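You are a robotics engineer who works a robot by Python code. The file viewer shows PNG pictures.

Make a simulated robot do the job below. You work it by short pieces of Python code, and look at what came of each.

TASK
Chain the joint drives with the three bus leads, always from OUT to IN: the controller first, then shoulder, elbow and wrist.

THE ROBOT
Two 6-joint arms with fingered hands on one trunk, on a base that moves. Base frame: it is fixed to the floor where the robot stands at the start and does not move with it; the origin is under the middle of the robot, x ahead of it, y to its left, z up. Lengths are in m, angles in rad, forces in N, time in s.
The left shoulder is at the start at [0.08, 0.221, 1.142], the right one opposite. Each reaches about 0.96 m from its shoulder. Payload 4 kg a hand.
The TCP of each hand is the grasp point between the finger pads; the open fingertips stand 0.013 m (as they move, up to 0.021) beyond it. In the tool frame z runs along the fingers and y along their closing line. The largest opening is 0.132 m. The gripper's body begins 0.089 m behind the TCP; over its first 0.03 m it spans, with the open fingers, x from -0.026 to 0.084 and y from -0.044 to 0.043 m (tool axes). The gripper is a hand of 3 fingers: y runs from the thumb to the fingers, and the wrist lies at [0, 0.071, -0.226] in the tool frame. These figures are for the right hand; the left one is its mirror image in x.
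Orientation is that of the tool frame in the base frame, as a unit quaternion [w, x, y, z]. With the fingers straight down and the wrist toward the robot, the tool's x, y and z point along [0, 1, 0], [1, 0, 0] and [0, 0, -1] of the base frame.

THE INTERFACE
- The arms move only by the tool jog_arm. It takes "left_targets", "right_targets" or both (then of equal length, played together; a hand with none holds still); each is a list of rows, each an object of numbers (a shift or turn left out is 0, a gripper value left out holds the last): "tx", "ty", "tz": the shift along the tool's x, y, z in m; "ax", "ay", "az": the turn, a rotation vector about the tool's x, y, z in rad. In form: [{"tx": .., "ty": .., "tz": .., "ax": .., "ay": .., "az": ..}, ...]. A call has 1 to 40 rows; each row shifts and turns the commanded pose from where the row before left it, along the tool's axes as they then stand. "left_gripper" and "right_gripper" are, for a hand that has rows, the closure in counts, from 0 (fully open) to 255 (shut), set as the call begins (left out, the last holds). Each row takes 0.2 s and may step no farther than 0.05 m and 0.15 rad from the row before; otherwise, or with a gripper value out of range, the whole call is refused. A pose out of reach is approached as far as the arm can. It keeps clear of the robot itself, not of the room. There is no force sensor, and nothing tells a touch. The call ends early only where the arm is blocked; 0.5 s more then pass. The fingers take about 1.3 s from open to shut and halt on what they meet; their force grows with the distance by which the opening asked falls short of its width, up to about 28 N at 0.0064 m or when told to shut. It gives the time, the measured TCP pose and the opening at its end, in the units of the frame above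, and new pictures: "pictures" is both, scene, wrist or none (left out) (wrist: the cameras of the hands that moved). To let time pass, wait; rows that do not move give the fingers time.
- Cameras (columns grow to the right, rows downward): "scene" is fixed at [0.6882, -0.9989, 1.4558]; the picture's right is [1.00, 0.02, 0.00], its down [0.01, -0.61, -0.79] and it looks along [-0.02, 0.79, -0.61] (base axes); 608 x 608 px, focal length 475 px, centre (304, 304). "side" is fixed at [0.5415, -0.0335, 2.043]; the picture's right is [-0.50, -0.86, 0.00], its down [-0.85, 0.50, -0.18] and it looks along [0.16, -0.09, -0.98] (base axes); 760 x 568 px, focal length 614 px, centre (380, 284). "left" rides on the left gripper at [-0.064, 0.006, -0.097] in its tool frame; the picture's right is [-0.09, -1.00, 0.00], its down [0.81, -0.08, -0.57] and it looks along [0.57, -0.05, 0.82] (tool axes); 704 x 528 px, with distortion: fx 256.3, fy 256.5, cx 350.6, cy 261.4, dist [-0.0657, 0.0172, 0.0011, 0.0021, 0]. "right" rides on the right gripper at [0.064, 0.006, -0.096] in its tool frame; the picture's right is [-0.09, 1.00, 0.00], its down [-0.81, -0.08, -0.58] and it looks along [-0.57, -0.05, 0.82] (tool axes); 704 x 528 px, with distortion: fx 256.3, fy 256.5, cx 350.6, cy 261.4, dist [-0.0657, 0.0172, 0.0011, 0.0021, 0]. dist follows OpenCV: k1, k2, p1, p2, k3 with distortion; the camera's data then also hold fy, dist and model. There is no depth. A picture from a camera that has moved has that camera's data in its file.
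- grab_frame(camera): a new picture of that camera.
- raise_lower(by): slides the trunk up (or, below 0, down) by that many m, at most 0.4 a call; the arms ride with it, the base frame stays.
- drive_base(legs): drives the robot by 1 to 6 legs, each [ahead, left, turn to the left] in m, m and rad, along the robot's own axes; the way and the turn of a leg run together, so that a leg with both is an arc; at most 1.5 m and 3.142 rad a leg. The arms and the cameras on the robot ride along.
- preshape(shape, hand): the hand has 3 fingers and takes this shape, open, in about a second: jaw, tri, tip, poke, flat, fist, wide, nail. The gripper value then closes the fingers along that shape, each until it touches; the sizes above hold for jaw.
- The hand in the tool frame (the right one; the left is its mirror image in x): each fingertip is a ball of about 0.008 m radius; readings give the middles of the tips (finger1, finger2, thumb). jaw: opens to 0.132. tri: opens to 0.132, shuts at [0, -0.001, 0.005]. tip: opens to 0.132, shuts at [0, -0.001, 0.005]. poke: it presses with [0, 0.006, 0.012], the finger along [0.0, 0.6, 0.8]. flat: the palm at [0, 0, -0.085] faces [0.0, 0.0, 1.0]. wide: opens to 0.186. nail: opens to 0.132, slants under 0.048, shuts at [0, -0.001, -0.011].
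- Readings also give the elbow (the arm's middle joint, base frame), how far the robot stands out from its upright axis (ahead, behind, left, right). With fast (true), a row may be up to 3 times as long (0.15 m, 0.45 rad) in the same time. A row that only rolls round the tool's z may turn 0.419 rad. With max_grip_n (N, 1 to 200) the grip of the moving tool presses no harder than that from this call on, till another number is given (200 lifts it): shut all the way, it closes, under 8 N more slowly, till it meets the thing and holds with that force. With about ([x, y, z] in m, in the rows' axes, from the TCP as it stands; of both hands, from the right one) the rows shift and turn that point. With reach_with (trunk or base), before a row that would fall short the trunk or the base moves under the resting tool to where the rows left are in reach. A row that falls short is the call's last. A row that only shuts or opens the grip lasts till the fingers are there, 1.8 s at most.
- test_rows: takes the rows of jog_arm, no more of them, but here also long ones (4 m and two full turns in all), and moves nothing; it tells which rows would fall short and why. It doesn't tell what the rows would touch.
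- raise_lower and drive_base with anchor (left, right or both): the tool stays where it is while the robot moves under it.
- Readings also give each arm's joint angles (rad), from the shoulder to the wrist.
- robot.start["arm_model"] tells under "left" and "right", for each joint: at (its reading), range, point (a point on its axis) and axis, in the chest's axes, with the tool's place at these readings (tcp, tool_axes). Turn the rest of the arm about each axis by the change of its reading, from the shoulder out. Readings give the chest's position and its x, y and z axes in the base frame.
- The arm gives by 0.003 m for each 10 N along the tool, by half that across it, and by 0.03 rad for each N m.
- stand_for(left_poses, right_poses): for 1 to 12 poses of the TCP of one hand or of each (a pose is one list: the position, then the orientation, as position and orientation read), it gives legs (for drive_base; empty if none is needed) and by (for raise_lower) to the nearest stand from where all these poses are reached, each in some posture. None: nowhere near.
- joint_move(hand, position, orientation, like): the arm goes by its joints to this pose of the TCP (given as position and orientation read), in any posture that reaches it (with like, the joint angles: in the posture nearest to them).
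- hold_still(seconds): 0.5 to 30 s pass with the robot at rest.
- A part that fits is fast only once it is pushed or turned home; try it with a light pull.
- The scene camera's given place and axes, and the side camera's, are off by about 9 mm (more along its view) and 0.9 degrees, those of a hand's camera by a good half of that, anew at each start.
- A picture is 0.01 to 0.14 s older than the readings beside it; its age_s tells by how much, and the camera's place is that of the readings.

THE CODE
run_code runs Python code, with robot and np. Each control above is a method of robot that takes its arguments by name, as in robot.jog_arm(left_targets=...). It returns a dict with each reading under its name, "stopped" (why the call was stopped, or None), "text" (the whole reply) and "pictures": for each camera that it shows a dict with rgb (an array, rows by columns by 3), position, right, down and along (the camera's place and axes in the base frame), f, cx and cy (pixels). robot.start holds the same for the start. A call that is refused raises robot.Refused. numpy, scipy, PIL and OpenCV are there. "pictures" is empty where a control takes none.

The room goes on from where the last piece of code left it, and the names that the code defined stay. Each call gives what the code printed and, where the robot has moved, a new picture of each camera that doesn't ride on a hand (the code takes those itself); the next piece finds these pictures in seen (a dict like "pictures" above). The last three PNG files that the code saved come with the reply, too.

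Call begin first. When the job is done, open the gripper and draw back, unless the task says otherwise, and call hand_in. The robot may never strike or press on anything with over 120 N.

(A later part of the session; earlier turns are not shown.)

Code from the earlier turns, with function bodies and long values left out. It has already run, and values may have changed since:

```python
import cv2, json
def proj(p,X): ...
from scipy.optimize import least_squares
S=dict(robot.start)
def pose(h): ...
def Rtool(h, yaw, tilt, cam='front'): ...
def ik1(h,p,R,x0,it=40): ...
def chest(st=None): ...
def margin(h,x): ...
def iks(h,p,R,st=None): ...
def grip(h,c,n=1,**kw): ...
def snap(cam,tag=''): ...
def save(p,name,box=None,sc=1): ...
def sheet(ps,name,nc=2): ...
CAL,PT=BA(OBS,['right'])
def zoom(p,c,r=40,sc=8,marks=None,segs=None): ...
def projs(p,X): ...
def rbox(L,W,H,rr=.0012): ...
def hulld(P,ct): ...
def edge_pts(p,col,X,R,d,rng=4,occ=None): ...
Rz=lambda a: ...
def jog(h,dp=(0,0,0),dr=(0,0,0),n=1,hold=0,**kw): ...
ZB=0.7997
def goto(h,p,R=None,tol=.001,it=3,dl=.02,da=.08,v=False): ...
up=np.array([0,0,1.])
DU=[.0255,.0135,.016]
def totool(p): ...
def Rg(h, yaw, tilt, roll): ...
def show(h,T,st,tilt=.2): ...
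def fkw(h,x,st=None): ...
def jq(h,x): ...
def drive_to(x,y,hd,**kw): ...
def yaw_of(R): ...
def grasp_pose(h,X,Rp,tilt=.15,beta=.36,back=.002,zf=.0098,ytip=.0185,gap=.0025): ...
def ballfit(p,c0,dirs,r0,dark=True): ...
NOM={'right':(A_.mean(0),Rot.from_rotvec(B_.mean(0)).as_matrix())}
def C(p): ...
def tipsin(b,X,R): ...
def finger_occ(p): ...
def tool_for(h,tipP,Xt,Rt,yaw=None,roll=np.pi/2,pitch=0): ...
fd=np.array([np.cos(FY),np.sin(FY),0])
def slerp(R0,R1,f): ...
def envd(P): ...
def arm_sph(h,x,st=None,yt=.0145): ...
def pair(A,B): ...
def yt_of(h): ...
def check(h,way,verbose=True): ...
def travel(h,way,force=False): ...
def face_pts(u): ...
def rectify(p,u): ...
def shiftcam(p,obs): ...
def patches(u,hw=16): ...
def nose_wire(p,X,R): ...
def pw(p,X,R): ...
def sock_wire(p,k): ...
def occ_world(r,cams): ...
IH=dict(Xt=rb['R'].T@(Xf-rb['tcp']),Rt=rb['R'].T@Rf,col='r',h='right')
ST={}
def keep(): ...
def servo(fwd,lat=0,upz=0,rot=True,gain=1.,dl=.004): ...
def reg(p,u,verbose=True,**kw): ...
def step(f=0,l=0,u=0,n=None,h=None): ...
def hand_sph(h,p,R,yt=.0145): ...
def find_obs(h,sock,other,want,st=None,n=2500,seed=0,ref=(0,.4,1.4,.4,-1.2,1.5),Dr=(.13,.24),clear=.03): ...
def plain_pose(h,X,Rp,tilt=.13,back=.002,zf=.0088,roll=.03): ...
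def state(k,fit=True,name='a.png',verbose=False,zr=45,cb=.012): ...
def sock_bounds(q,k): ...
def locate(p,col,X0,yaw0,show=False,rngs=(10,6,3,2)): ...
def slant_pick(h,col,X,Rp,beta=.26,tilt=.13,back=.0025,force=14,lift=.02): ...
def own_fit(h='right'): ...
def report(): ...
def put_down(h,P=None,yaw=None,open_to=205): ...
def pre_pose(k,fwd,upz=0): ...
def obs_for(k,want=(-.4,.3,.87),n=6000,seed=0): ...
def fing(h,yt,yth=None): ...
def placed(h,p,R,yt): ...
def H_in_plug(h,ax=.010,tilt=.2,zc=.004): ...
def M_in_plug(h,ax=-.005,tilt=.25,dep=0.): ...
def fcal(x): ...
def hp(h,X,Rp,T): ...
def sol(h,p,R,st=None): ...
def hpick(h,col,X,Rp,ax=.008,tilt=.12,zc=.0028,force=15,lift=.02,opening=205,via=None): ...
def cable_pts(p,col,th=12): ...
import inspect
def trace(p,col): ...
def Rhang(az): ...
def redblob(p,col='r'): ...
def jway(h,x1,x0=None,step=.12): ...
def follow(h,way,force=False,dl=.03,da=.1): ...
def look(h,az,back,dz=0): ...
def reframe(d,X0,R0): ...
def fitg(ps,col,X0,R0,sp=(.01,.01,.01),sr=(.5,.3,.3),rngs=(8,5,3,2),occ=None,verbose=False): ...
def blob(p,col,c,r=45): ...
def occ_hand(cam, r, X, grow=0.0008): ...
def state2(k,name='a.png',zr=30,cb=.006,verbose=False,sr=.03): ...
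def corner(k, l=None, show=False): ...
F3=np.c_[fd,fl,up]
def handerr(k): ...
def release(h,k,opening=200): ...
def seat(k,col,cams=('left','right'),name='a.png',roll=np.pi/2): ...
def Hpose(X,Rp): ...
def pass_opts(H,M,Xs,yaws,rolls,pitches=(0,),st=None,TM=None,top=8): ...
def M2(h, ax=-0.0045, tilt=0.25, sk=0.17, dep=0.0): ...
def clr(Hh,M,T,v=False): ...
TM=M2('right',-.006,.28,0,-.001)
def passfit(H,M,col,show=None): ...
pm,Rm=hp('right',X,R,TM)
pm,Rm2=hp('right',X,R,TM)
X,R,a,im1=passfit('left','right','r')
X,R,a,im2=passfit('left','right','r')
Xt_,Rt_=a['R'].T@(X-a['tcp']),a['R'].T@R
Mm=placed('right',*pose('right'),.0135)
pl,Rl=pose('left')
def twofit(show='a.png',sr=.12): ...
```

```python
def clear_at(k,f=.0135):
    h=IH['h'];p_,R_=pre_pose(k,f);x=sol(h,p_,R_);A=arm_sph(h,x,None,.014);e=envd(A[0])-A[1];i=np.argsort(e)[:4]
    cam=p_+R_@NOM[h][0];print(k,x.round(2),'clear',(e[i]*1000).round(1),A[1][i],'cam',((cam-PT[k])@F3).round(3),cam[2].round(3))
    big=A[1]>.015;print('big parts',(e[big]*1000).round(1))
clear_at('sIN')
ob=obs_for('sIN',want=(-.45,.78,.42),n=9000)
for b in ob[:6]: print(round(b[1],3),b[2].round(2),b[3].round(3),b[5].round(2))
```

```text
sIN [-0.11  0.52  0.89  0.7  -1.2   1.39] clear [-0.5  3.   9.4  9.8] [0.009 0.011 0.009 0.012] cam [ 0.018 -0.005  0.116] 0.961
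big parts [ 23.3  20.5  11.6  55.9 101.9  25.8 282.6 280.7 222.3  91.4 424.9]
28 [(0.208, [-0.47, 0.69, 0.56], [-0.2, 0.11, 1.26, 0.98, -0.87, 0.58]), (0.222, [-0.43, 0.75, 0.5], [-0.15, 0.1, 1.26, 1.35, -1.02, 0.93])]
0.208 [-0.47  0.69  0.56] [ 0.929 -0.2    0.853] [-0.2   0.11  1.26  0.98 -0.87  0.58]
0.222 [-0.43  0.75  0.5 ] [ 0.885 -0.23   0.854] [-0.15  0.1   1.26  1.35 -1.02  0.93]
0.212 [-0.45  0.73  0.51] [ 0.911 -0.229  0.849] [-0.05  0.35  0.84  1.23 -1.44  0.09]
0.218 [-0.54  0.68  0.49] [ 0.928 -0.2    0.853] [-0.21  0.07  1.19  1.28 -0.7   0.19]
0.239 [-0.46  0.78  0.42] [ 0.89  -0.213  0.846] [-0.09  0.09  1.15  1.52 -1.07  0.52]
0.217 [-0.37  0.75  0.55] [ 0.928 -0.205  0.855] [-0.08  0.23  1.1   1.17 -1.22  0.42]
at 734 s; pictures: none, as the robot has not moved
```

```python
_envd0=envd;OBST=[]
def add_plug(k): OBST.extend([(PT[k]-.008*fd,.012),(PT[k]-.02*fd,.012),(PT[k]-.036*fd,.007)])
def envd(P):
    d=_envd0(P)
    for c_,r_ in OBST: d=np.minimum(d,np.linalg.norm(P-c_,axis=1)-r_)
    return d
add_plug('cOUT')
ob=obs_for('sIN',want=(-.45,.78,.42),n=12000)
for b in ob[:6]: print(round(b[1],3),b[2].round(2),b[3].round(3),b[5].round(2))
grip('left',250)
pp,Rpp=pre_pose('sIN',-.04)
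print(travel('right',[((.85,-.30,.98),slerp(pose('right')[1],Rpp,.5)),(pp+[-.02,0,.07],Rpp),(pp,Rpp)]))
sheet([snap('right'),snap('left')],'a.png')
```

```text
12 [(0.222, [-0.43, 0.75, 0.5], [-0.15, 0.1, 1.26, 1.35, -1.02, 0.93]), (0.239, [-0.46, 0.78, 0.42], [-0.09, 0.09, 1.15, 1.52, -1.07, 0.52])]
0.222 [-0.43  0.75  0.5 ] [ 0.885 -0.23   0.854] [-0.15  0.1   1.26  1.35 -1.02  0.93]
0.239 [-0.46  0.78  0.42] [ 0.89  -0.213  0.846] [-0.09  0.09  1.15  1.52 -1.07  0.52]
0.237 [-0.48  0.75  0.45] [ 0.897 -0.21   0.849] [-0.22  0.02  1.28  1.53 -0.67  0.67]
0.237 [-0.41  0.77  0.49] [ 0.872 -0.239  0.878] [-0.14  0.06  1.35  1.47 -0.94  1.26]
0.229 [-0.39  0.82  0.41] [ 0.894 -0.238  0.861] [-0.09  0.15  1.03  1.8  -1.11  0.69]
0.232 [-0.51  0.73  0.46] [ 0.885 -0.235  0.854] [-0.    0.6   0.34  1.13 -1.64 -0.43]
right path: env 0.025 other 0.050 joint 0.40 j6 1.29 [-0.11  0.34  1.19  0.67 -1.29  1.46]
True
at 740 s; pictures: scene, side, a.png
```

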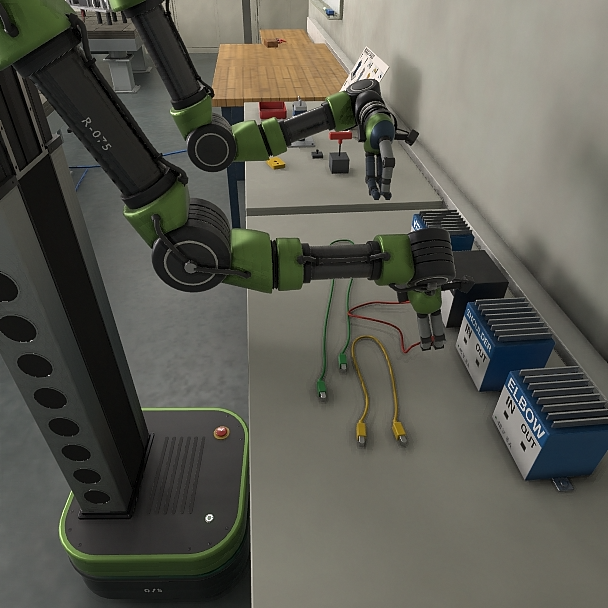

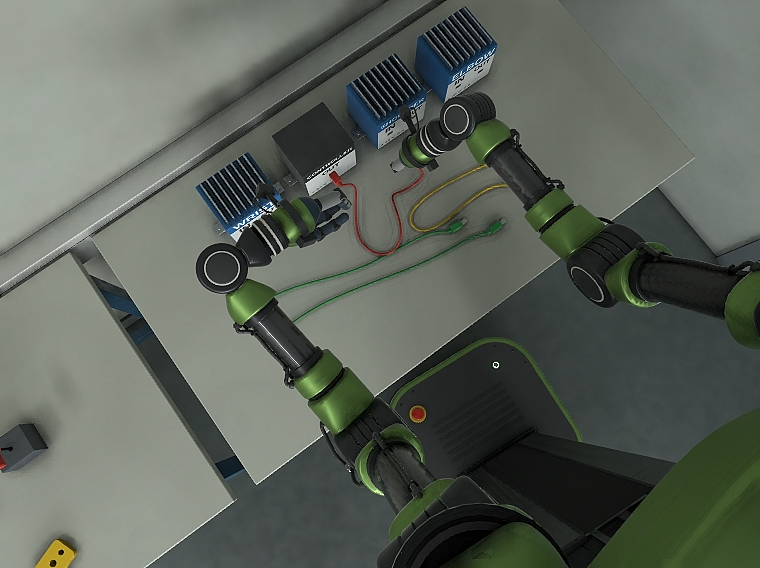

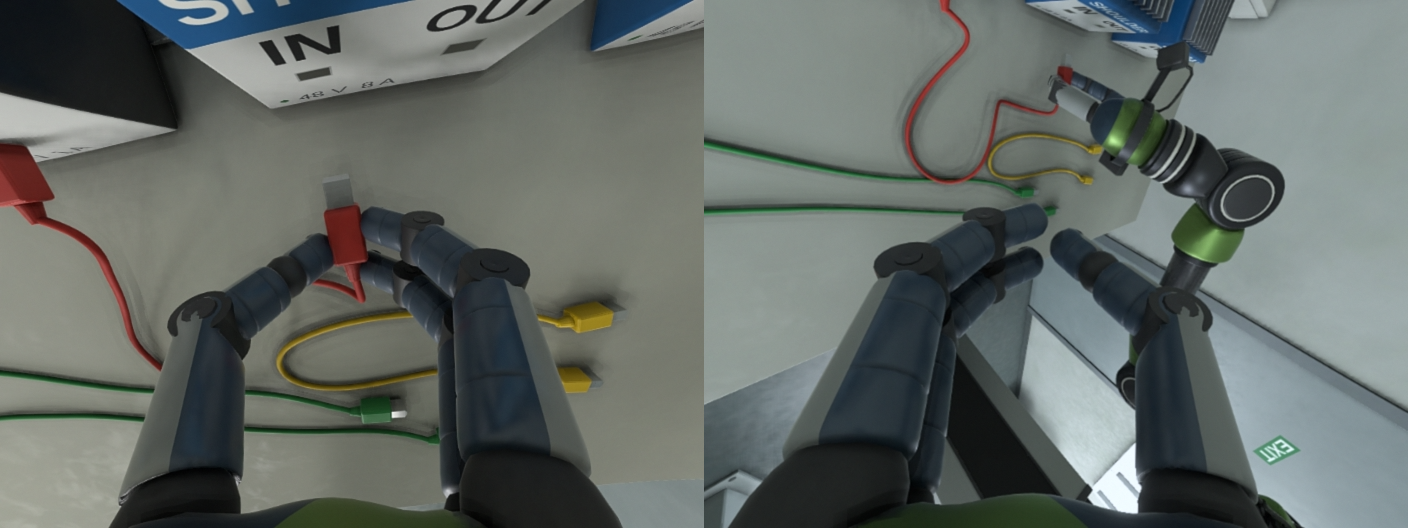

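```python
o=ob[4];po,Ro=o[3],o[4]
print(travel('left',[(po+[-.02,.02,.08],Ro),(po,Ro)]))
goto('right',*pre_pose('sIN',-.014),dl=.008)
ST.pop('cx',None);state2('sIN',zr=45,cb=.012,verbose=True)
```

```text
left path: env 0.031 other 0.034 joint 0.40 j6 1.10 [-0.1   0.15  1.04  1.8  -1.1   0.69]
True
reg right 90 med px 0.11 [ 0.7 -0.7 -0.6 -4.1  1.6 -8. ]
reg left 68 med px 0.05 [ 0.1  1.3 -1.3 -6.6 -4.1 -2.3]
tip [-12.65  -0.51   1.38] shoulder [-26.15  -0.55   1.61] deg [-0.3  1.   0.2] slip [ 0.2 -0.1  1.2] w 0.0117 tcp [-47.4   0.9   6.2] n [50, 26]
at 746 s; pictures: scene, side, a.png
```

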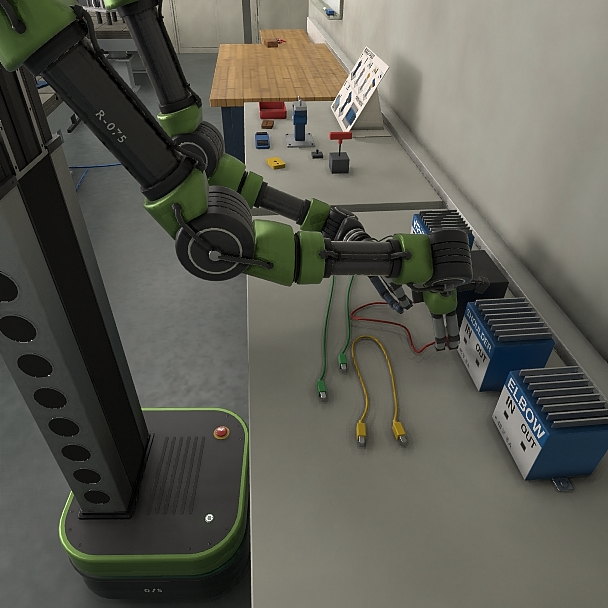

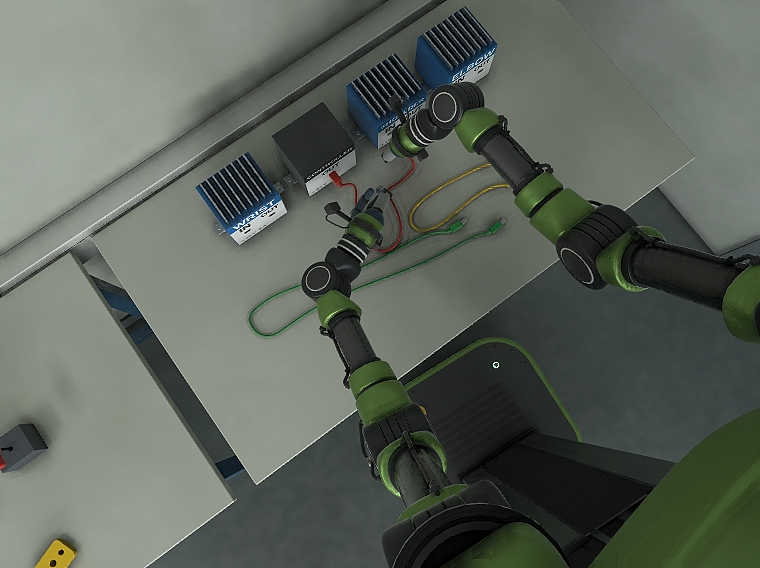

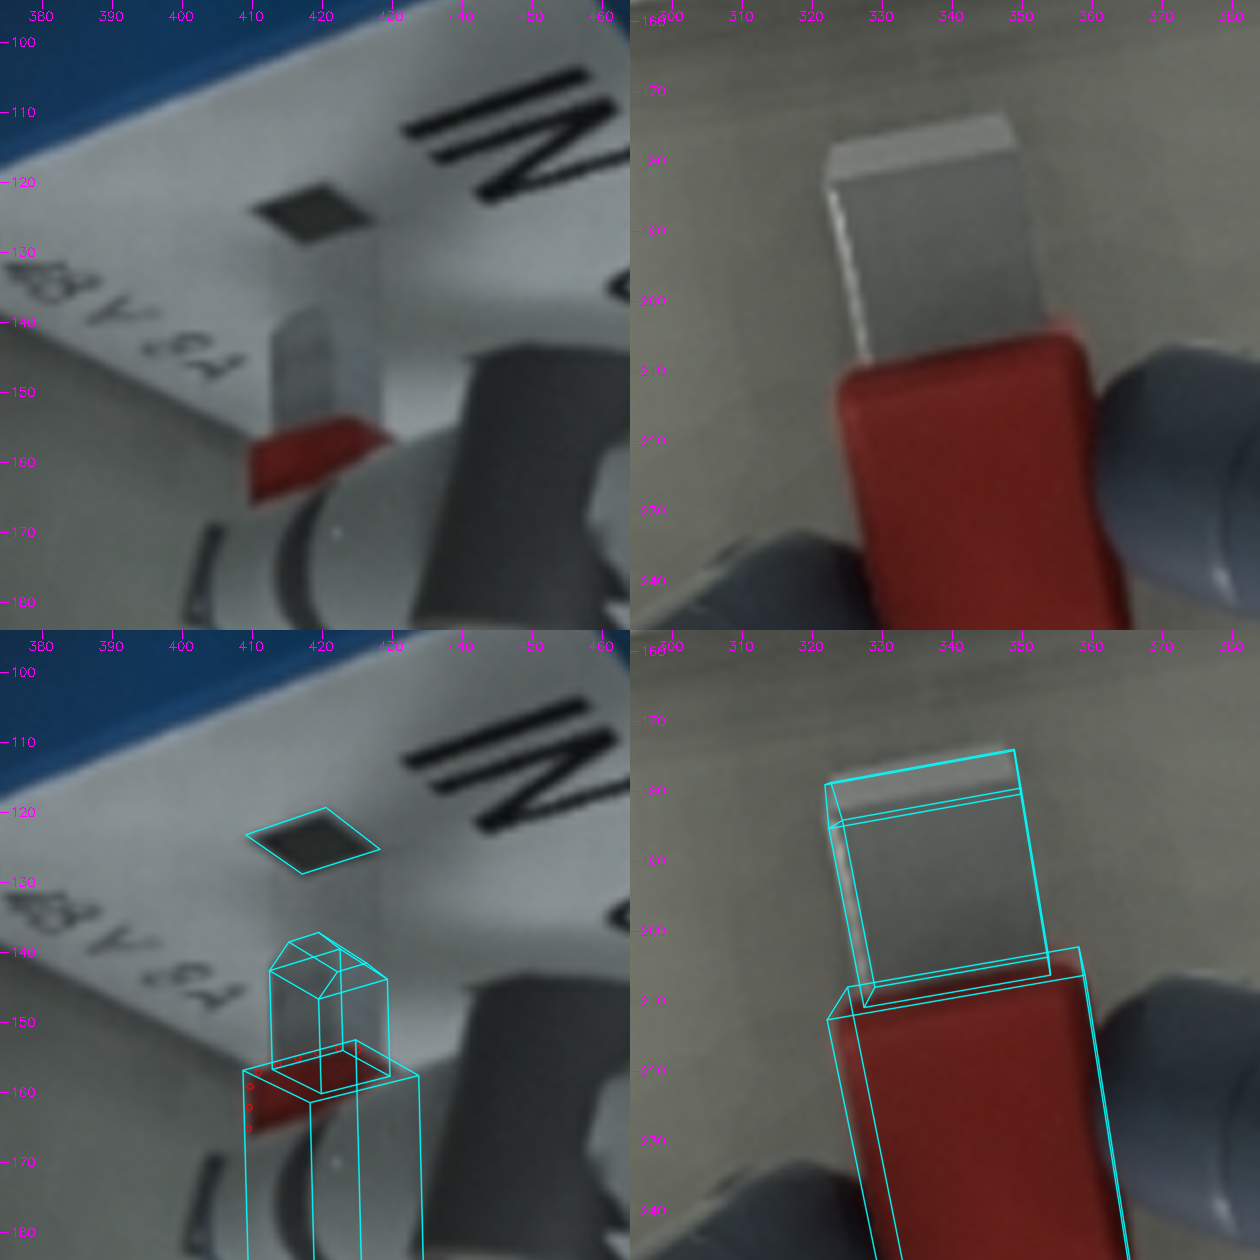

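```python
keep();servo(-.007);t=state2('sIN',None,verbose=True);keep()
step(-3.5-t[0],-t[1],-t[2]);t=state2('sIN',None,verbose=True)
step(-1.5-t[0],-t[1],-t[2]);t=state2('sIN',zr=21,verbose=True)
```

```text
reg right 36 med px 0.10 [-0.  -0.1 -1.1 -0.6  2.8 -6.9]
reg left 67 med px 0.05 [ 0.2  1.2 -1.2 -6.1 -3.8 -1.8]
tip [-7.16  0.24 -0.85] shoulder [-20.66   0.2   -0.75] deg [0.4 0.4 0.2] slip [ 0.1 -0.   0.2] w 0.0117 tcp [-41.3   0.5   4. ] n [52, 25]
reg right from memory
reg left 60 med px 0.05 [ 0.3  1.  -0.9 -4.7 -3.3 -2.1]
tip [-3.27  0.81  0.94] shoulder [-16.77   0.8    1.12] deg [0.4 0.8 0.1] slip [0.1 0.  0.1] w 0.0117 tcp [-37.3   1.1   4.4] n [52, 22]
reg right from memory
reg left 60 med px 0.06 [ 0.2  1.1 -0.9 -4.6 -3.3 -2.1]
tip [-1.99 -0.88 -0.95] shoulder [-15.49  -0.91  -0.73] deg [0.4 1.  0.1] slip [ 0.1 -0.   0.2] w 0.0117 tcp [-36.2  -0.6   3.1] n [52, 22]
at 750 s; pictures: scene, side, a.png
```

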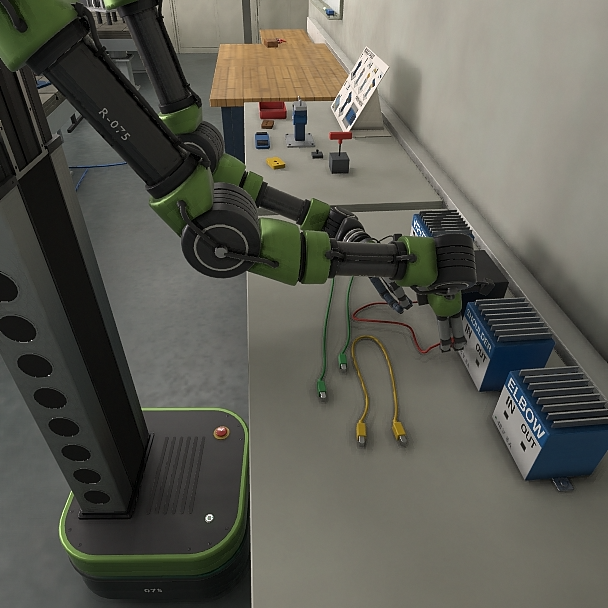

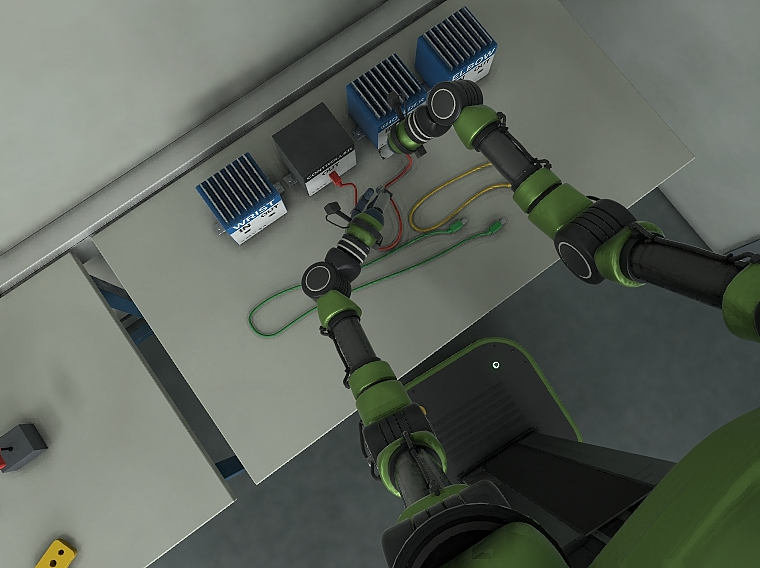

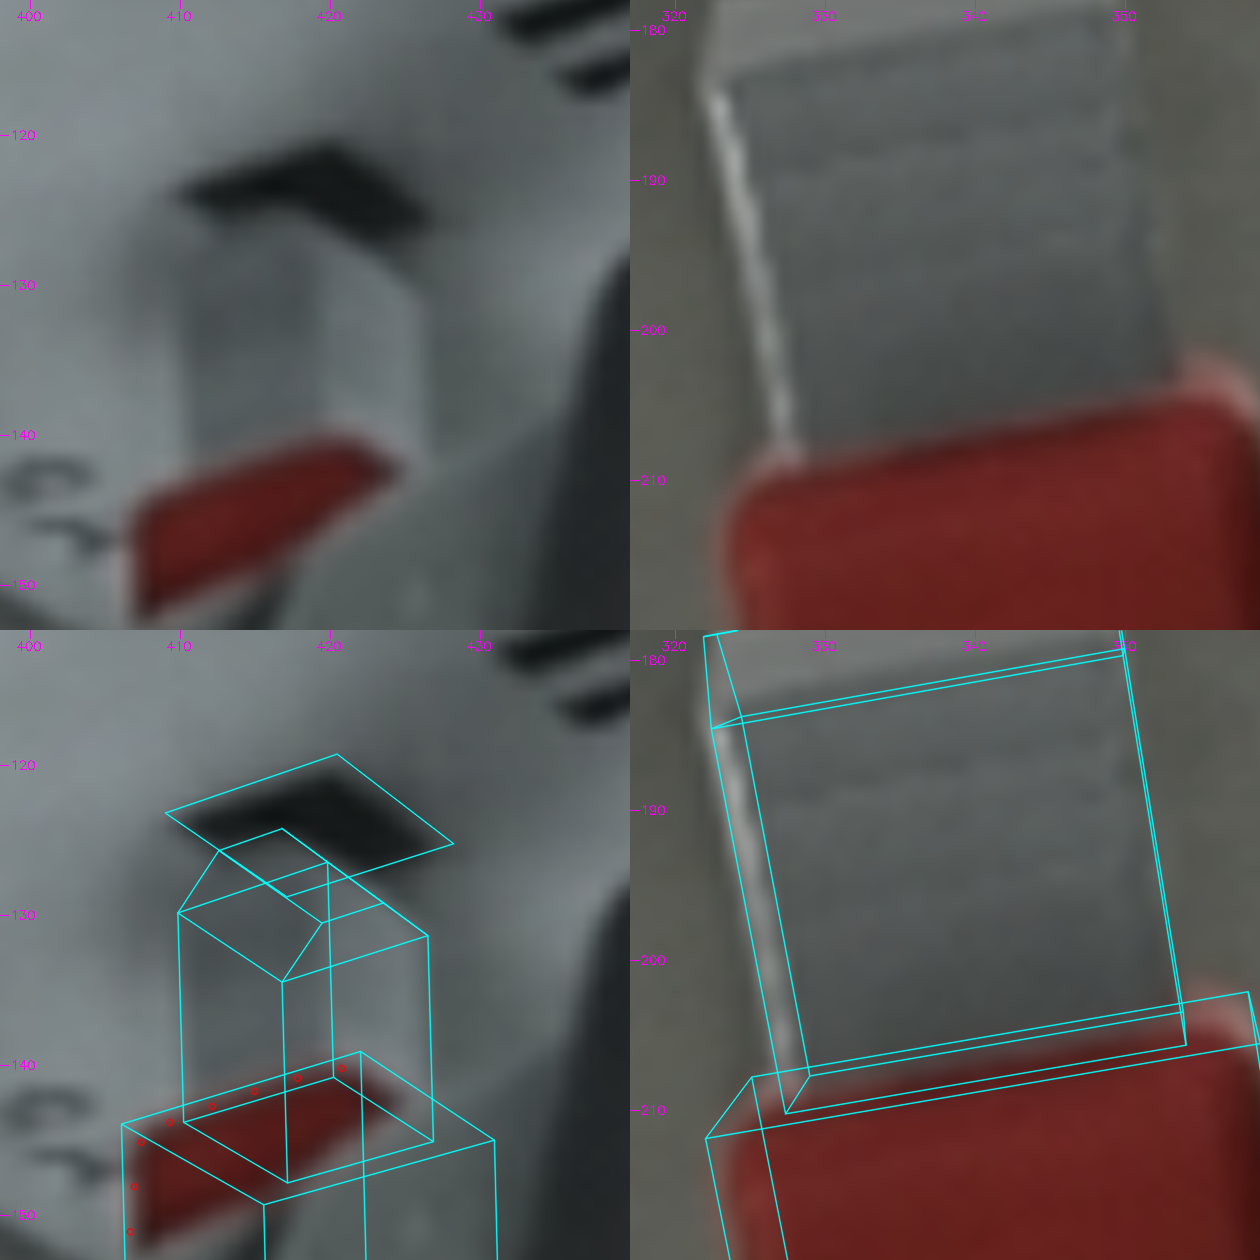

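```python
ims=[]
for d in[(1.5,.4,.4),(1.5,0,0),(1.5,0,0),(1.5,0,0)]:
    step(*d);t=state2('sIN',None);ims.append(corner('sIN',ST['l']));ST['cx']=ST['cx']+[1,0]
sheet(ims,'a.png',4)
```

```text
tip [-0.31  0.46  1.12] shoulder [-13.81   0.47   1.31] deg [ 0.4  0.8 -0. ] slip [0.1 0.  0.1] w 0.0117 tcp [-34.8   0.7   4.9] n [52, 22]
depth -0.30 up 1.14 n 10 tcp [-35.    0.7   5.3] 0.0117
tip [1.56 0.14 0.37] shoulder [-11.93   0.11   0.55] deg [0.4 0.8 0.1] slip [ 0.1 -0.1  0.3] w 0.0117 tcp [-33.2   0.5   4.6] n [51, 23]
depth 1.42 up 0.78 n 10 tcp [-33.3   0.6   4.5] 0.0117
tip [2.03 0.65 0.34] shoulder [-11.47   0.51   0.5 ] deg [0.4 0.7 0.6] slip [ 0.  -0.1  0.6] w 0.0116 tcp [-32.4   0.7   3.3] n [49, 19]
depth 2.01 up 0.43 n 10 tcp [-32.7   0.6   3.3] 0.0116
tip [ 3.63 -0.01 -0.19] shoulder [-9.87 -0.15  0.03] deg [0.4 0.9 0.6] slip [-0.1 -0.5  0.4] w 0.0113 tcp [-30.1   1.3   3.9] n [51, 18]
depth 3.26 up 0.19 n 10 tcp [-30.7   1.3   4.3] 0.0113
at 754 s; pictures: scene, side, a.png
```

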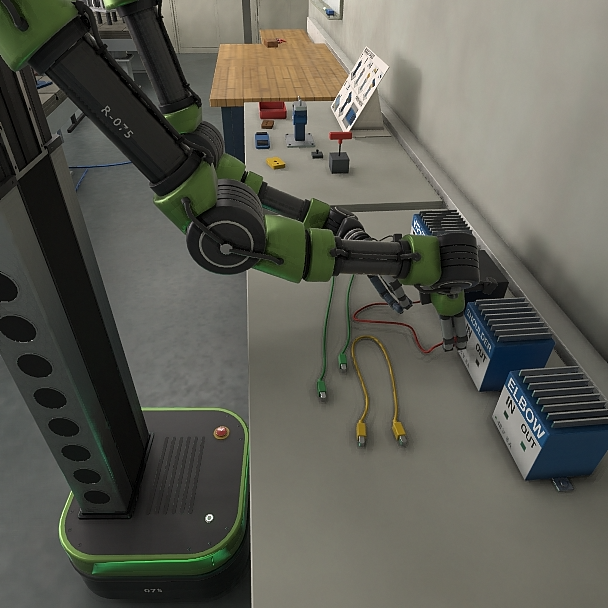

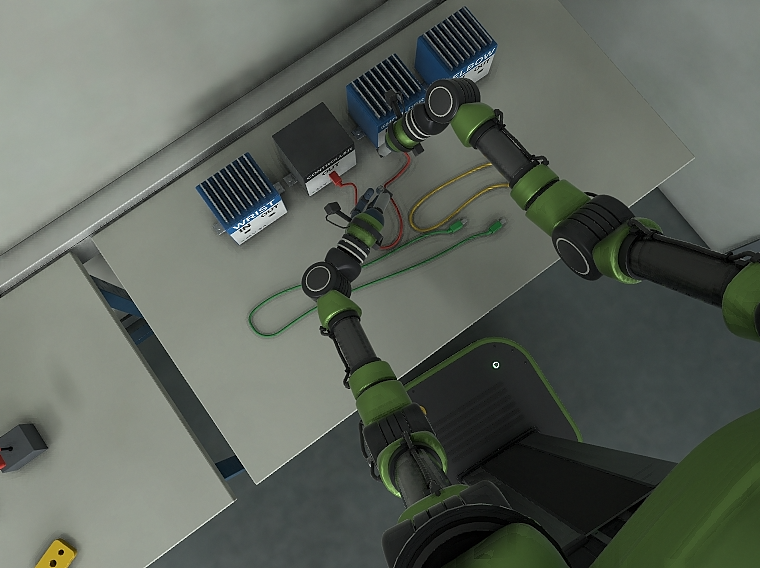

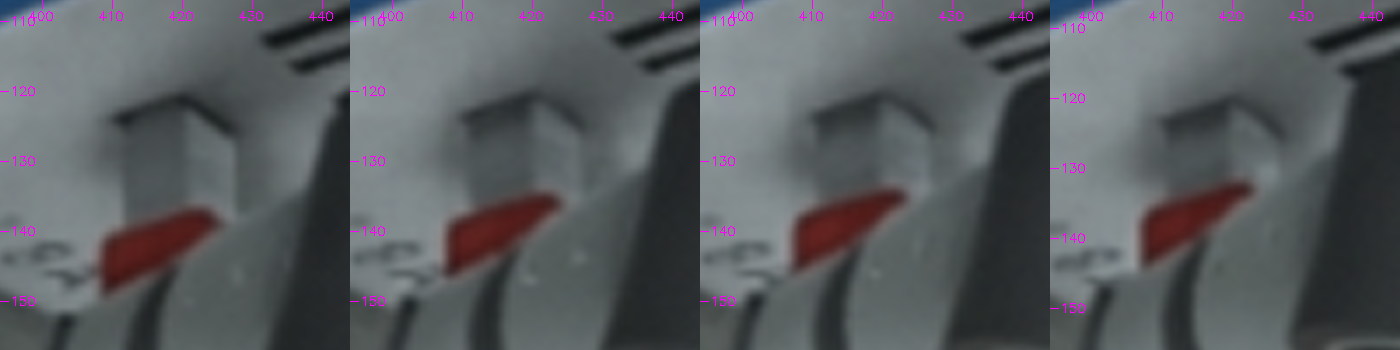

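```python
def pushin(k,cmd,upto,ds=2.,du=.15):
    ims=[];h=IH['h'];o='left' if h=='right' else 'right'
    while cmd<upto:
        step(ds,0,du);cmd+=ds;he=handerr(k);l=reg(C(snap(o)),k[0],verbose=False)
        print('cmd %.1f'%cmd,he[0],he[1],end=' ')
        try: ST['cx']=ST['cx']+[ds*.6,0];ims.append(corner(k,l))
        except Exception as e: print('no corner');ims.append(zoom(l,proj(l,PT[k]-.006*fd),25,7))
        if S[h+'_grip_width']<.009: print('GRIP');break
    sheet(ims,'a.png',4);return cmd
cmd=pushin('sIN',4.,18)
```

```text
cmd 6.0 [ 5.4  0.9 -1.5] [0.5 0.2 0.6] depth 5.93 up 0.41 n 10 tcp [-28.7   0.9   3.6] 0.0113
cmd 8.0 [ 7.1  1.1 -1. ] [0.5 0.5 0.5] depth 6.48 up 0.66 n 10 tcp [-27.    1.3   4.2] 0.0112
cmd 10.0 [ 7.6  1.1 -1.5] [0.5 0.5 0.5] depth 6.83 up 0.34 n 10 tcp [-26.5   1.2   3.7] 0.0112
cmd 12.0 [ 8.7  0.3 -2.1] [0.5 0.6 0.5] depth 7.63 up 0.23 n 10 tcp [-25.4   0.5   3.2] 0.0112
cmd 14.0 [ 9.4  0.3 -1.7] [0.4 0.7 0.6] depth 8.22 up 0.38 n 10 tcp [-24.7   0.4   3.7] 0.0112
cmd 16.0 [13.1  1.4 -0.9] [0.4 0.7 0.7] depth 11.76 up 0.43 n 10 tcp [-20.9   1.4   4.5] 0.0111
cmd 18.0 [12.9  2.  -1. ] [0.4 0.7 0.7] depth 12.42 up 0.33 n 10 tcp [-21.2   2.    4.4] 0.0112
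at 763 s; pictures: scene, side, a.png
```

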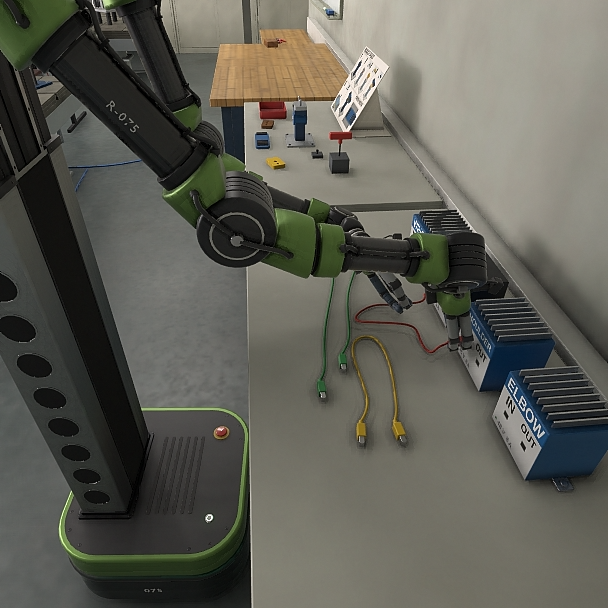

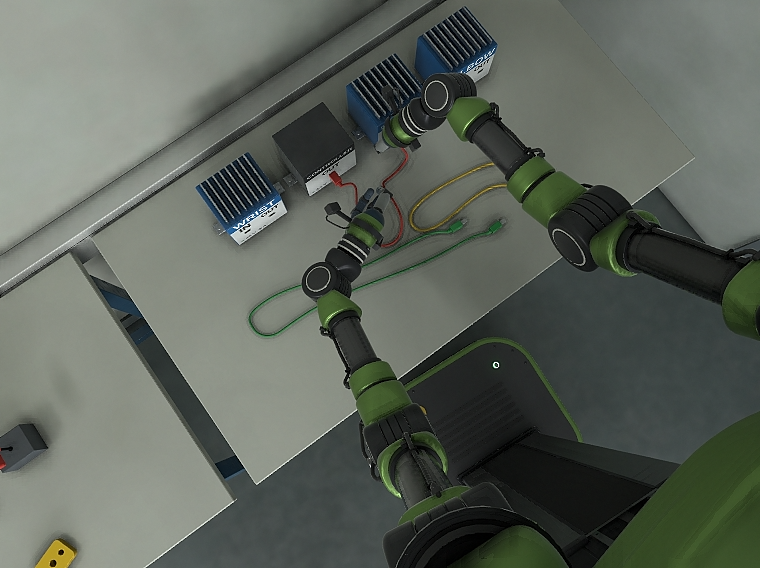

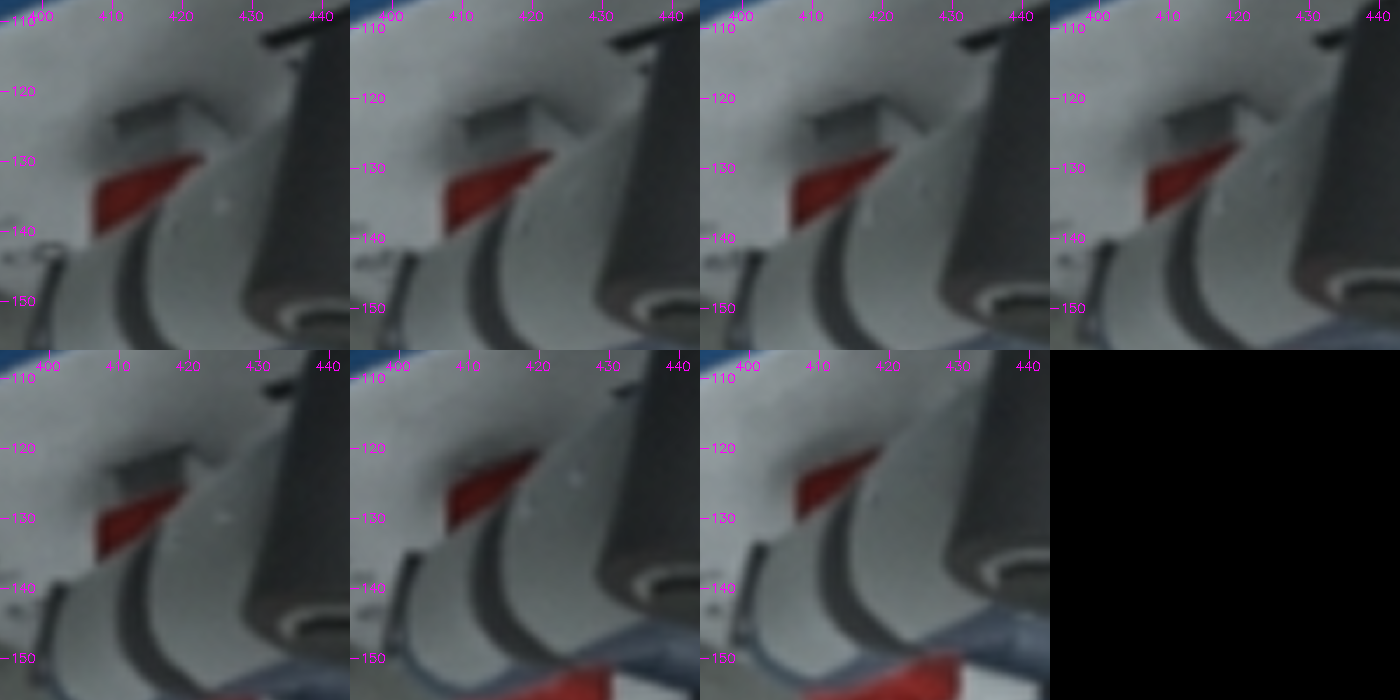

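```python
cmd=pushin('sIN',18.,20)
def finish(k,cmd,col):
    h=IH['h']
    step(13-cmd,0,0);print(handerr(k)[0]);step(-2.5,0,0);print('pull',handerr(k)[0],end=' ')
    try: corner(k)
    except Exception as e: print()
    step(2.5,0,0);release(h,k);vs=seat(k,col);sheet(vs,'b.png');add_plug(k)
finish('sIN',cmd,'r')
```

```text
cmd 20.0 [13.2  2.4 -1.2] [0.4 0.8 0.6] depth 12.68 up -0.05 n 10 tcp [-20.8   2.5   4.2] 0.0112
[12.6  2.4 -0.4]
pull [12.6  1.2  0.4] depth 12.25 up 1.40 n 9 tcp [-21.6   1.3   5.4] 0.0107
sIN shoulder gap/left/up [-0.7   0.12  0.35] [2.  0.5 1. ]
at 771 s; pictures: scene, side, a.png, b.png
```

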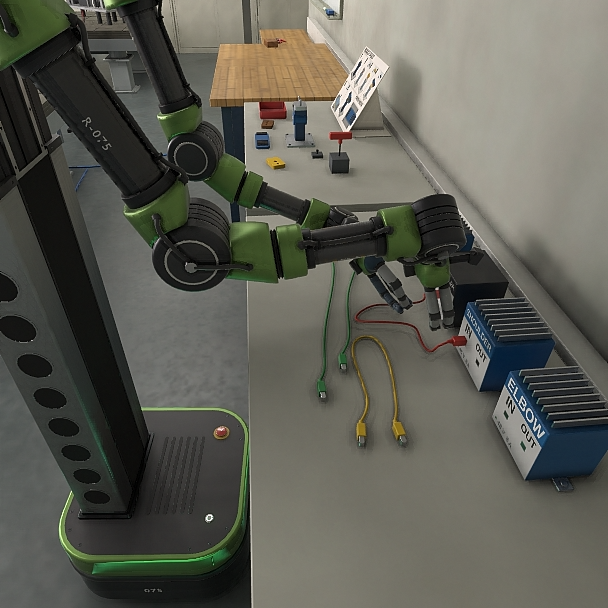

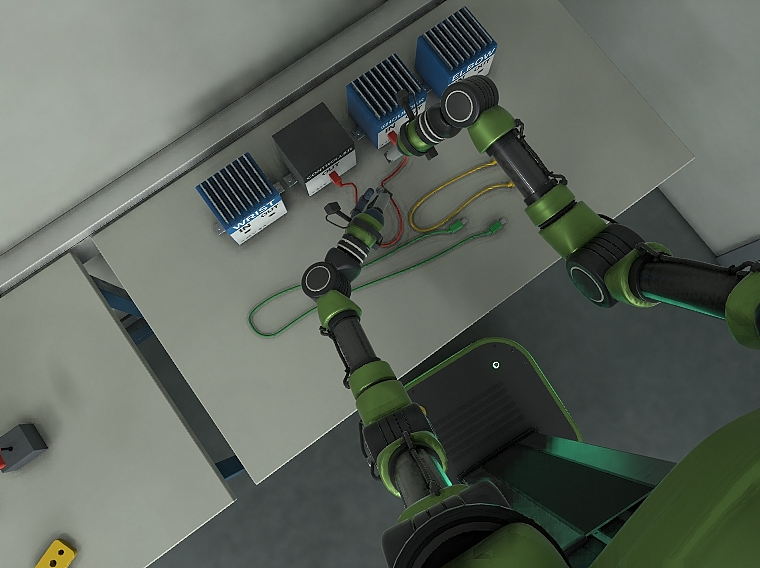

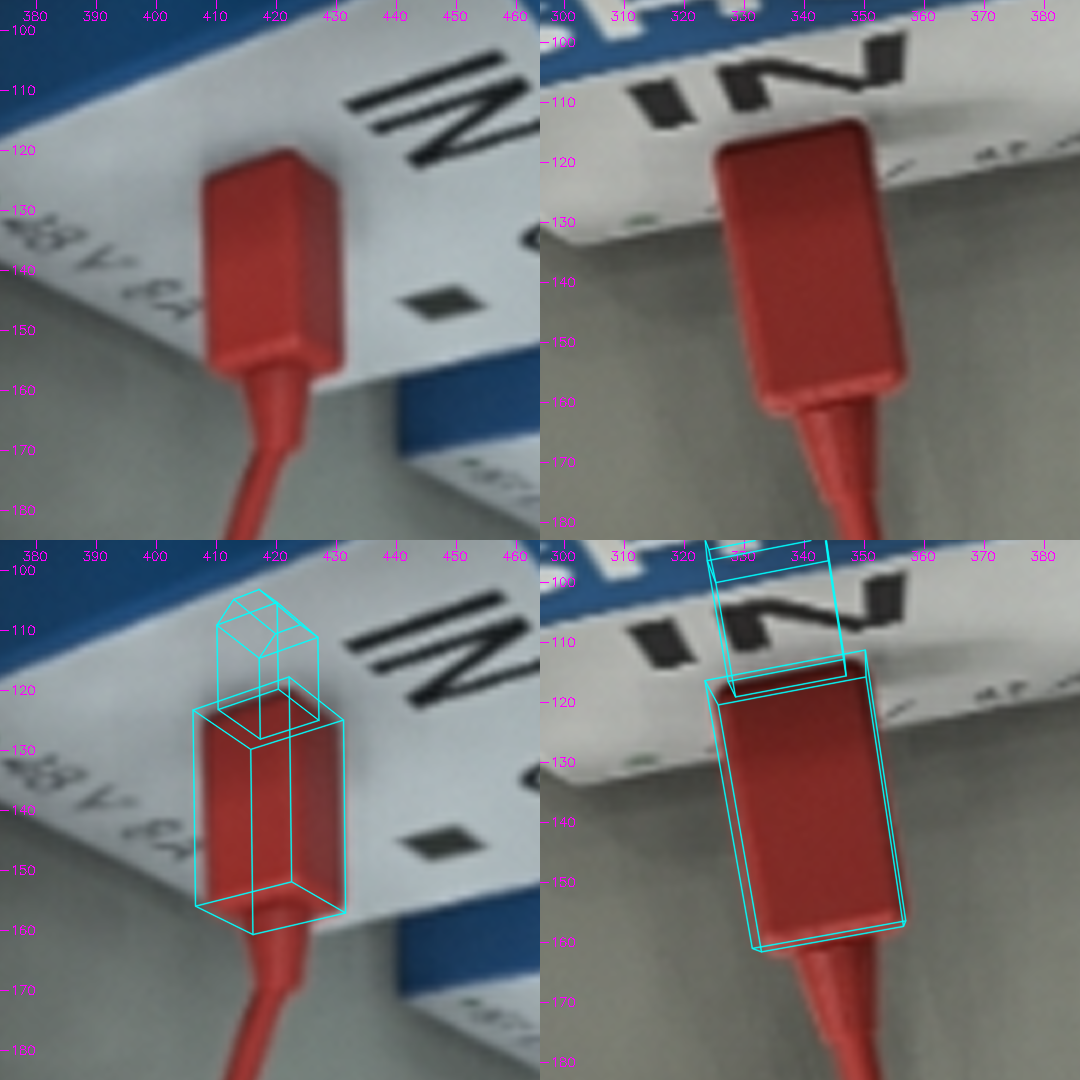

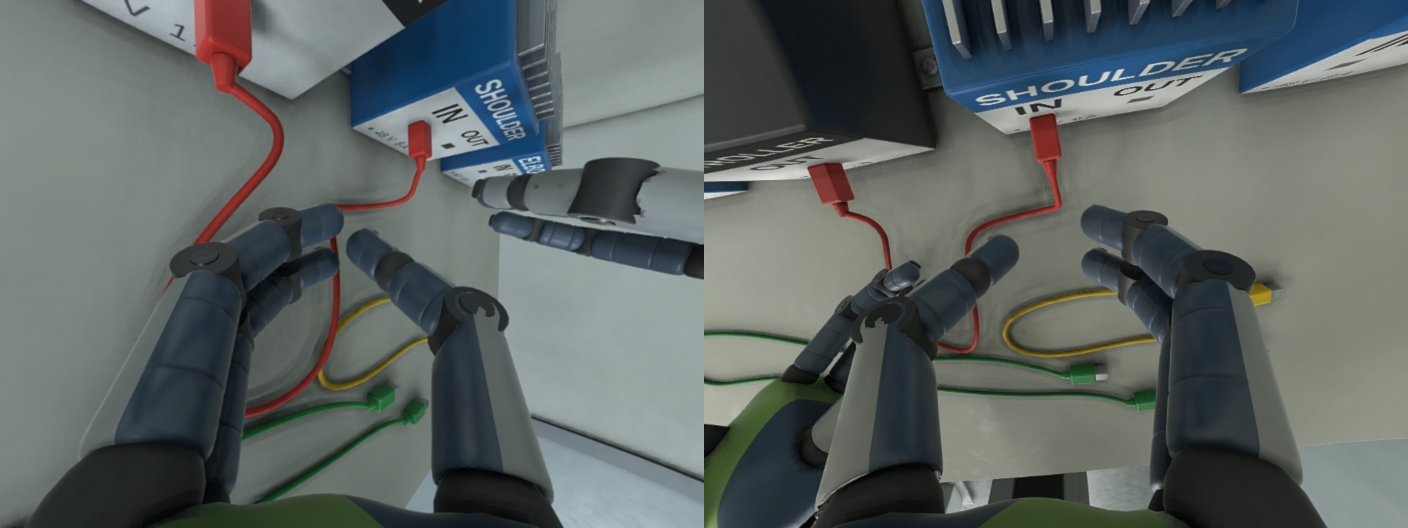

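```python
print(travel('right',[((.88,-.40,1.02),Rtool('right',.2,.4))]))
print(travel('left',[(pose('left')[0]+[-.02,0,.1],pose('left')[1]),((.85,-.15,1.03),Rtool('left',-.2,.4))]))
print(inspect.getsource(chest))
IHM=dict(IH)
a=C(snap('right'));Y1=locate(a,'y',np.array([.853,-.515,0]),-1.57);Y2=locate(a,'y',np.array([.78,-.515,0]),-1.57)
sheet([zoom(a,proj(a,Y[0]),40,6,segs=pw(a,*Y)) for Y in(Y1,Y2)],'a.png');save(a,'b.png')
```

```text
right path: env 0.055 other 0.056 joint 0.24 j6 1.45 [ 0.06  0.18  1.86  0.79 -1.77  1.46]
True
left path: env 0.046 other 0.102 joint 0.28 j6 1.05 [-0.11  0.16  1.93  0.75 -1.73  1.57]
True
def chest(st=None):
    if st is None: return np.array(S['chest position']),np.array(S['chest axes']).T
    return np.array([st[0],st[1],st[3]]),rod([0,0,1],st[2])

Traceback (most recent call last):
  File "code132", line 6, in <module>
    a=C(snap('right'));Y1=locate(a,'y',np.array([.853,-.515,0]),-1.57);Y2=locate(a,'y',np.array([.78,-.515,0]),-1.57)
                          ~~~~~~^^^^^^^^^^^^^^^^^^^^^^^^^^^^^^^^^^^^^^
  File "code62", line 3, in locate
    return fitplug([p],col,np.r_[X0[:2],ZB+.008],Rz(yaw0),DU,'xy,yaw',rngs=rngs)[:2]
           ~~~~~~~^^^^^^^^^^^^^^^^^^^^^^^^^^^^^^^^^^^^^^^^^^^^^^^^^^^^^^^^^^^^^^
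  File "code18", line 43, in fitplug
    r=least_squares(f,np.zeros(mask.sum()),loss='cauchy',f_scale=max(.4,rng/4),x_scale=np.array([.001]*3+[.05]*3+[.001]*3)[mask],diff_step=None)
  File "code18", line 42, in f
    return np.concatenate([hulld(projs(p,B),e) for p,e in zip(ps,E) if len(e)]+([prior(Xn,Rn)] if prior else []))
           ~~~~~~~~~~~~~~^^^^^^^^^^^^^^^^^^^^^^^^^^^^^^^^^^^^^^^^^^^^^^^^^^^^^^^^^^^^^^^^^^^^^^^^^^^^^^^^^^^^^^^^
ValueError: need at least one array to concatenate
at 777 s; pictures: scene, side
```

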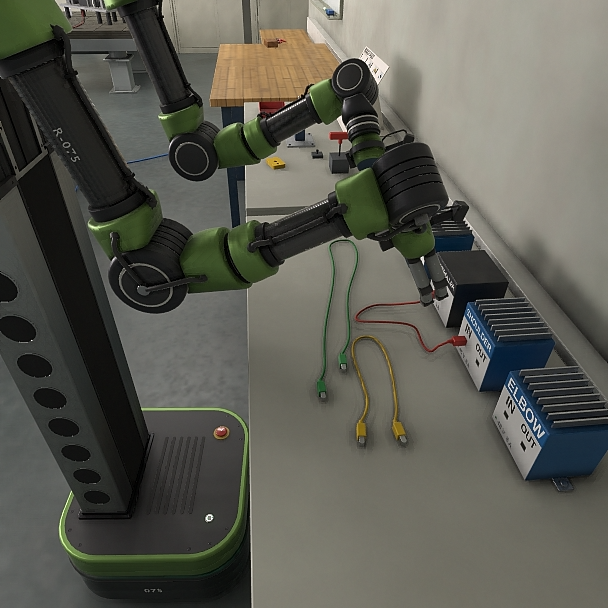

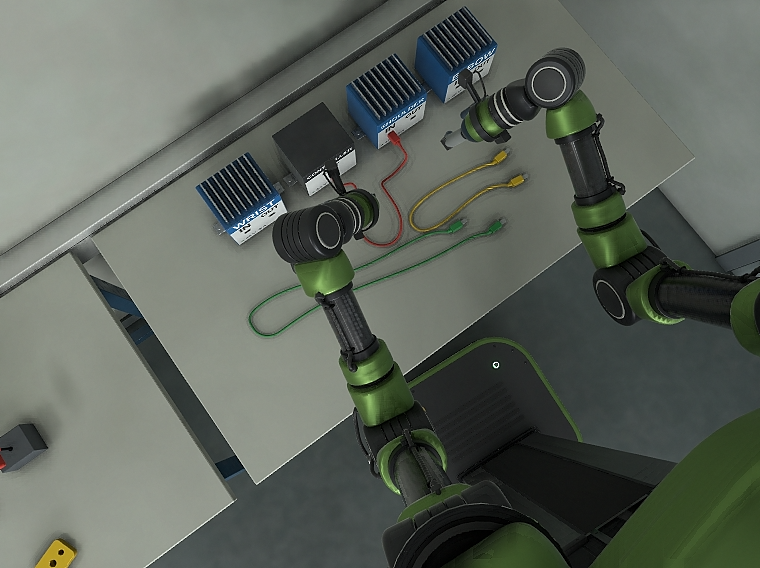

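```python
def fmt(h,p,R,st):
    out=[]
    for x in iks(h,p,R,st):
        if x[4]<0:
            A=arm_sph(h,x,st);out.append((x.round(2).tolist(),round(float((envd(A[0])-A[1])[-11:].min()),3)))
    return out
TH=H_in_plug('left',.008,.12,.0028);THr=H_in_plug('right',.008,.12,.0028)
for st in[(.34,-.42,0,1.44),(.38,-.46,0,1.42),(.38,-.46,-.2,1.42)]:
    print('st',st)
    for n_,P in(('Y1',(.853,-.515)),('Y2',(.78,-.515)),('G1',(.75,-.37)),('G2',(.71,-.42))):
        X=np.r_[P,ZB+.008]
        print(n_,'L',fmt('left',*hp('left',X,Rz(-1.5),TH),st),'R',fmt('right',*hp('right',X,Rz(-1.5),THr),st))
    for k in('sOUT','eIN','eOUT'): print(k,fmt('right',*pre_pose(k,.0135),st))
```

```text
st (0.34, -0.42, 0, 1.44)
Y1 L [] R [([-0.23, -0.01, 1.61, -0.01, -0.9, -2.93], 0.09)]
Y2 L [([-0.67, 0.54, 0.84, 0.41, -1.97, 0.83], 0.09)] R [([-0.28, -0.2, 1.8, -0.06, -0.9, -2.86], 0.09)]
G1 L [] R [([-0.72, -0.08, 1.69, -0.38, -1.0, -2.34], 0.09)]
G2 L [] R [([-0.68, -0.25, 1.84, -0.36, -0.98, -2.38], 0.09)]
sOUT [([-0.35, 0.47, 1.06, 0.62, -1.14, 1.64], 0.011)]
eIN [([-0.12, 0.41, 1.15, 0.67, -1.3, 1.47], 0.012)]
eOUT [([-0.01, 0.42, 1.14, 0.69, -1.37, 1.38], 0.013)]
st (0.38, -0.46, 0, 1.42)
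Y1 L [] R [([-0.37, -0.08, 1.75, -0.12, -0.97, -2.77], 0.09)]
Y2 L [] R [([-0.46, -0.26, 1.91, -0.19, -0.97, -2.66], 0.09)]
G1 L [] R [([-0.88, -0.08, 1.75, -0.46, -1.12, -2.2], 0.09)]
G2 L [] R [([-0.88, -0.25, 1.91, -0.46, -1.11, -2.2], 0.09)]
sOUT [([-0.45, 0.39, 1.24, 0.56, -1.17, 1.79], 0.011)]
eIN [([-0.21, 0.31, 1.36, 0.63, -1.33, 1.62], 0.012)]
eOUT [([-0.09, 0.3, 1.38, 0.66, -1.41, 1.52], 0.013)]
st (0.38, -0.46, -0.2, 1.42)
Y1 L [] R [([-0.55, 0.04, 1.62, -0.11, -0.96, -2.79], 0.09)]
Y2 L [] R [([-0.63, -0.14, 1.81, -0.17, -0.98, -2.7], 0.09)]
G1 L [] R [([-1.01, 0.02, 1.64, -0.42, -1.08, -2.27], 0.09)]
G2 L [] R [([-0.99, -0.15, 1.81, -0.41, -1.08, -2.29], 0.09)]
sOUT [([-0.63, 0.54, 0.99, 0.59, -1.1, 1.72], 0.011)]
eIN [([-0.42, 0.45, 1.14, 0.64, -1.27, 1.57], 0.012)]
eOUT [([-0.31, 0.44, 1.16, 0.67, -1.34, 1.49], 0.013)]
at 777 s; pictures: none, as the robot has not moved
```

```python
for n_,P in(('Y1',(.853,-.515)),('Y2',(.78,-.515)),('G1',(.75,-.37)),('G2',(.71,-.42))):
    X=np.r_[P,ZB+.008];res=[]
    for bx in(.2,.25,.3,.35,.4):
      for by in(-.5,-.42,-.34,-.26):
        for cz in(1.42,1.47,1.52,1.57):
            st=(bx,by,0,cz);G,R=hp('left',X,Rz(-1.5),TH);cp,cR=chest(st);xs=[]
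            for dz in(0,.045):
                x=ik1('left',cR.T@(G+dz*up-cp),cR.T@R,[-.6,.5,.9,.4,-1.8,.8])
                if x is not None: xs.append(min(margin('left',x),(x[2]-.35)))
            if len(xs)==2: res.append((round(float(min(xs)),2),st))
    res.sort(reverse=True);print(n_,res[:4])
for n_,P in(('Y1',(.853,-.515)),('Y2',(.78,-.515)),('G1',(.75,-.37)),('G2',(.71,-.42))):
    X=np.r_[P,ZB+.008];res=[]
    for bx in(.25,.3,.35,.4):
      for by in(-.34,-.26,-.2,-.15):
        for cz in(1.42,1.47,1.52):
            st=(bx,by,0,cz);G,R=hp('right',X,Rz(-1.5),THr);cp,cR=chest(st);xs=[]
            for dz in(0,.045):
                x=ik1('right',cR.T@(G+dz*up-cp),cR.T@R,[.1,0,1.6,.2,-.9,2.9])
                if x is not None: xs.append(min(margin('right',x),(x[2]-.35)))
            if len(xs)==2: res.append((round(float(min(xs)),2),st))
    res.sort(reverse=True);print(n_,'right',res[:4])
```

```text
Y1 [(0.04, (0.4, -0.5, 0, 1.52)), (0.01, (0.4, -0.42, 0, 1.47)), (-0.05, (0.35, -0.5, 0, 1.47)), (-0.06, (0.35, -0.42, 0, 1.42))]
Y2 [(0.13, (0.4, -0.5, 0, 1.57)), (0.1, (0.4, -0.34, 0, 1.47)), (0.09, (0.4, -0.42, 0, 1.52)), (0.0, (0.35, -0.34, 0, 1.42))]
G1 [(0.13, (0.4, -0.34, 0, 1.57)), (0.1, (0.4, -0.26, 0, 1.52)), (0.06, (0.35, -0.42, 0, 1.57)), (0.06, (0.3, -0.34, 0, 1.52))]
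G2 [(0.2, (0.4, -0.34, 0, 1.57)), (0.18, (0.4, -0.26, 0, 1.52)), (0.14, (0.3, -0.42, 0, 1.57)), (0.1, (0.35, -0.42, 0, 1.57))]
Y1 right [(0.6, (0.4, -0.15, 0, 1.52)), (0.55, (0.35, -0.15, 0, 1.52)), (0.52, (0.4, -0.15, 0, 1.47)), (0.51, (0.3, -0.15, 0, 1.52))]
Y2 right [(0.73, (0.4, -0.15, 0, 1.52)), (0.64, (0.4, -0.15, 0, 1.47)), (0.64, (0.35, -0.15, 0, 1.52)), (0.59, (0.4, -0.2, 0, 1.52))]
G1 right [(0.24, (0.4, -0.15, 0, 1.52)), (0.18, (0.4, -0.15, 0, 1.47)), (0.18, (0.35, -0.15, 0, 1.52)), (0.14, (0.3, -0.15, 0, 1.52))]
G2 right [(0.61, (0.4, -0.15, 0, 1.52)), (0.48, (0.4, -0.15, 0, 1.47)), (0.47, (0.35, -0.15, 0, 1.52)), (0.4, (0.35, -0.15, 0, 1.47))]
at 777 s; pictures: none, as the robot has not moved
```

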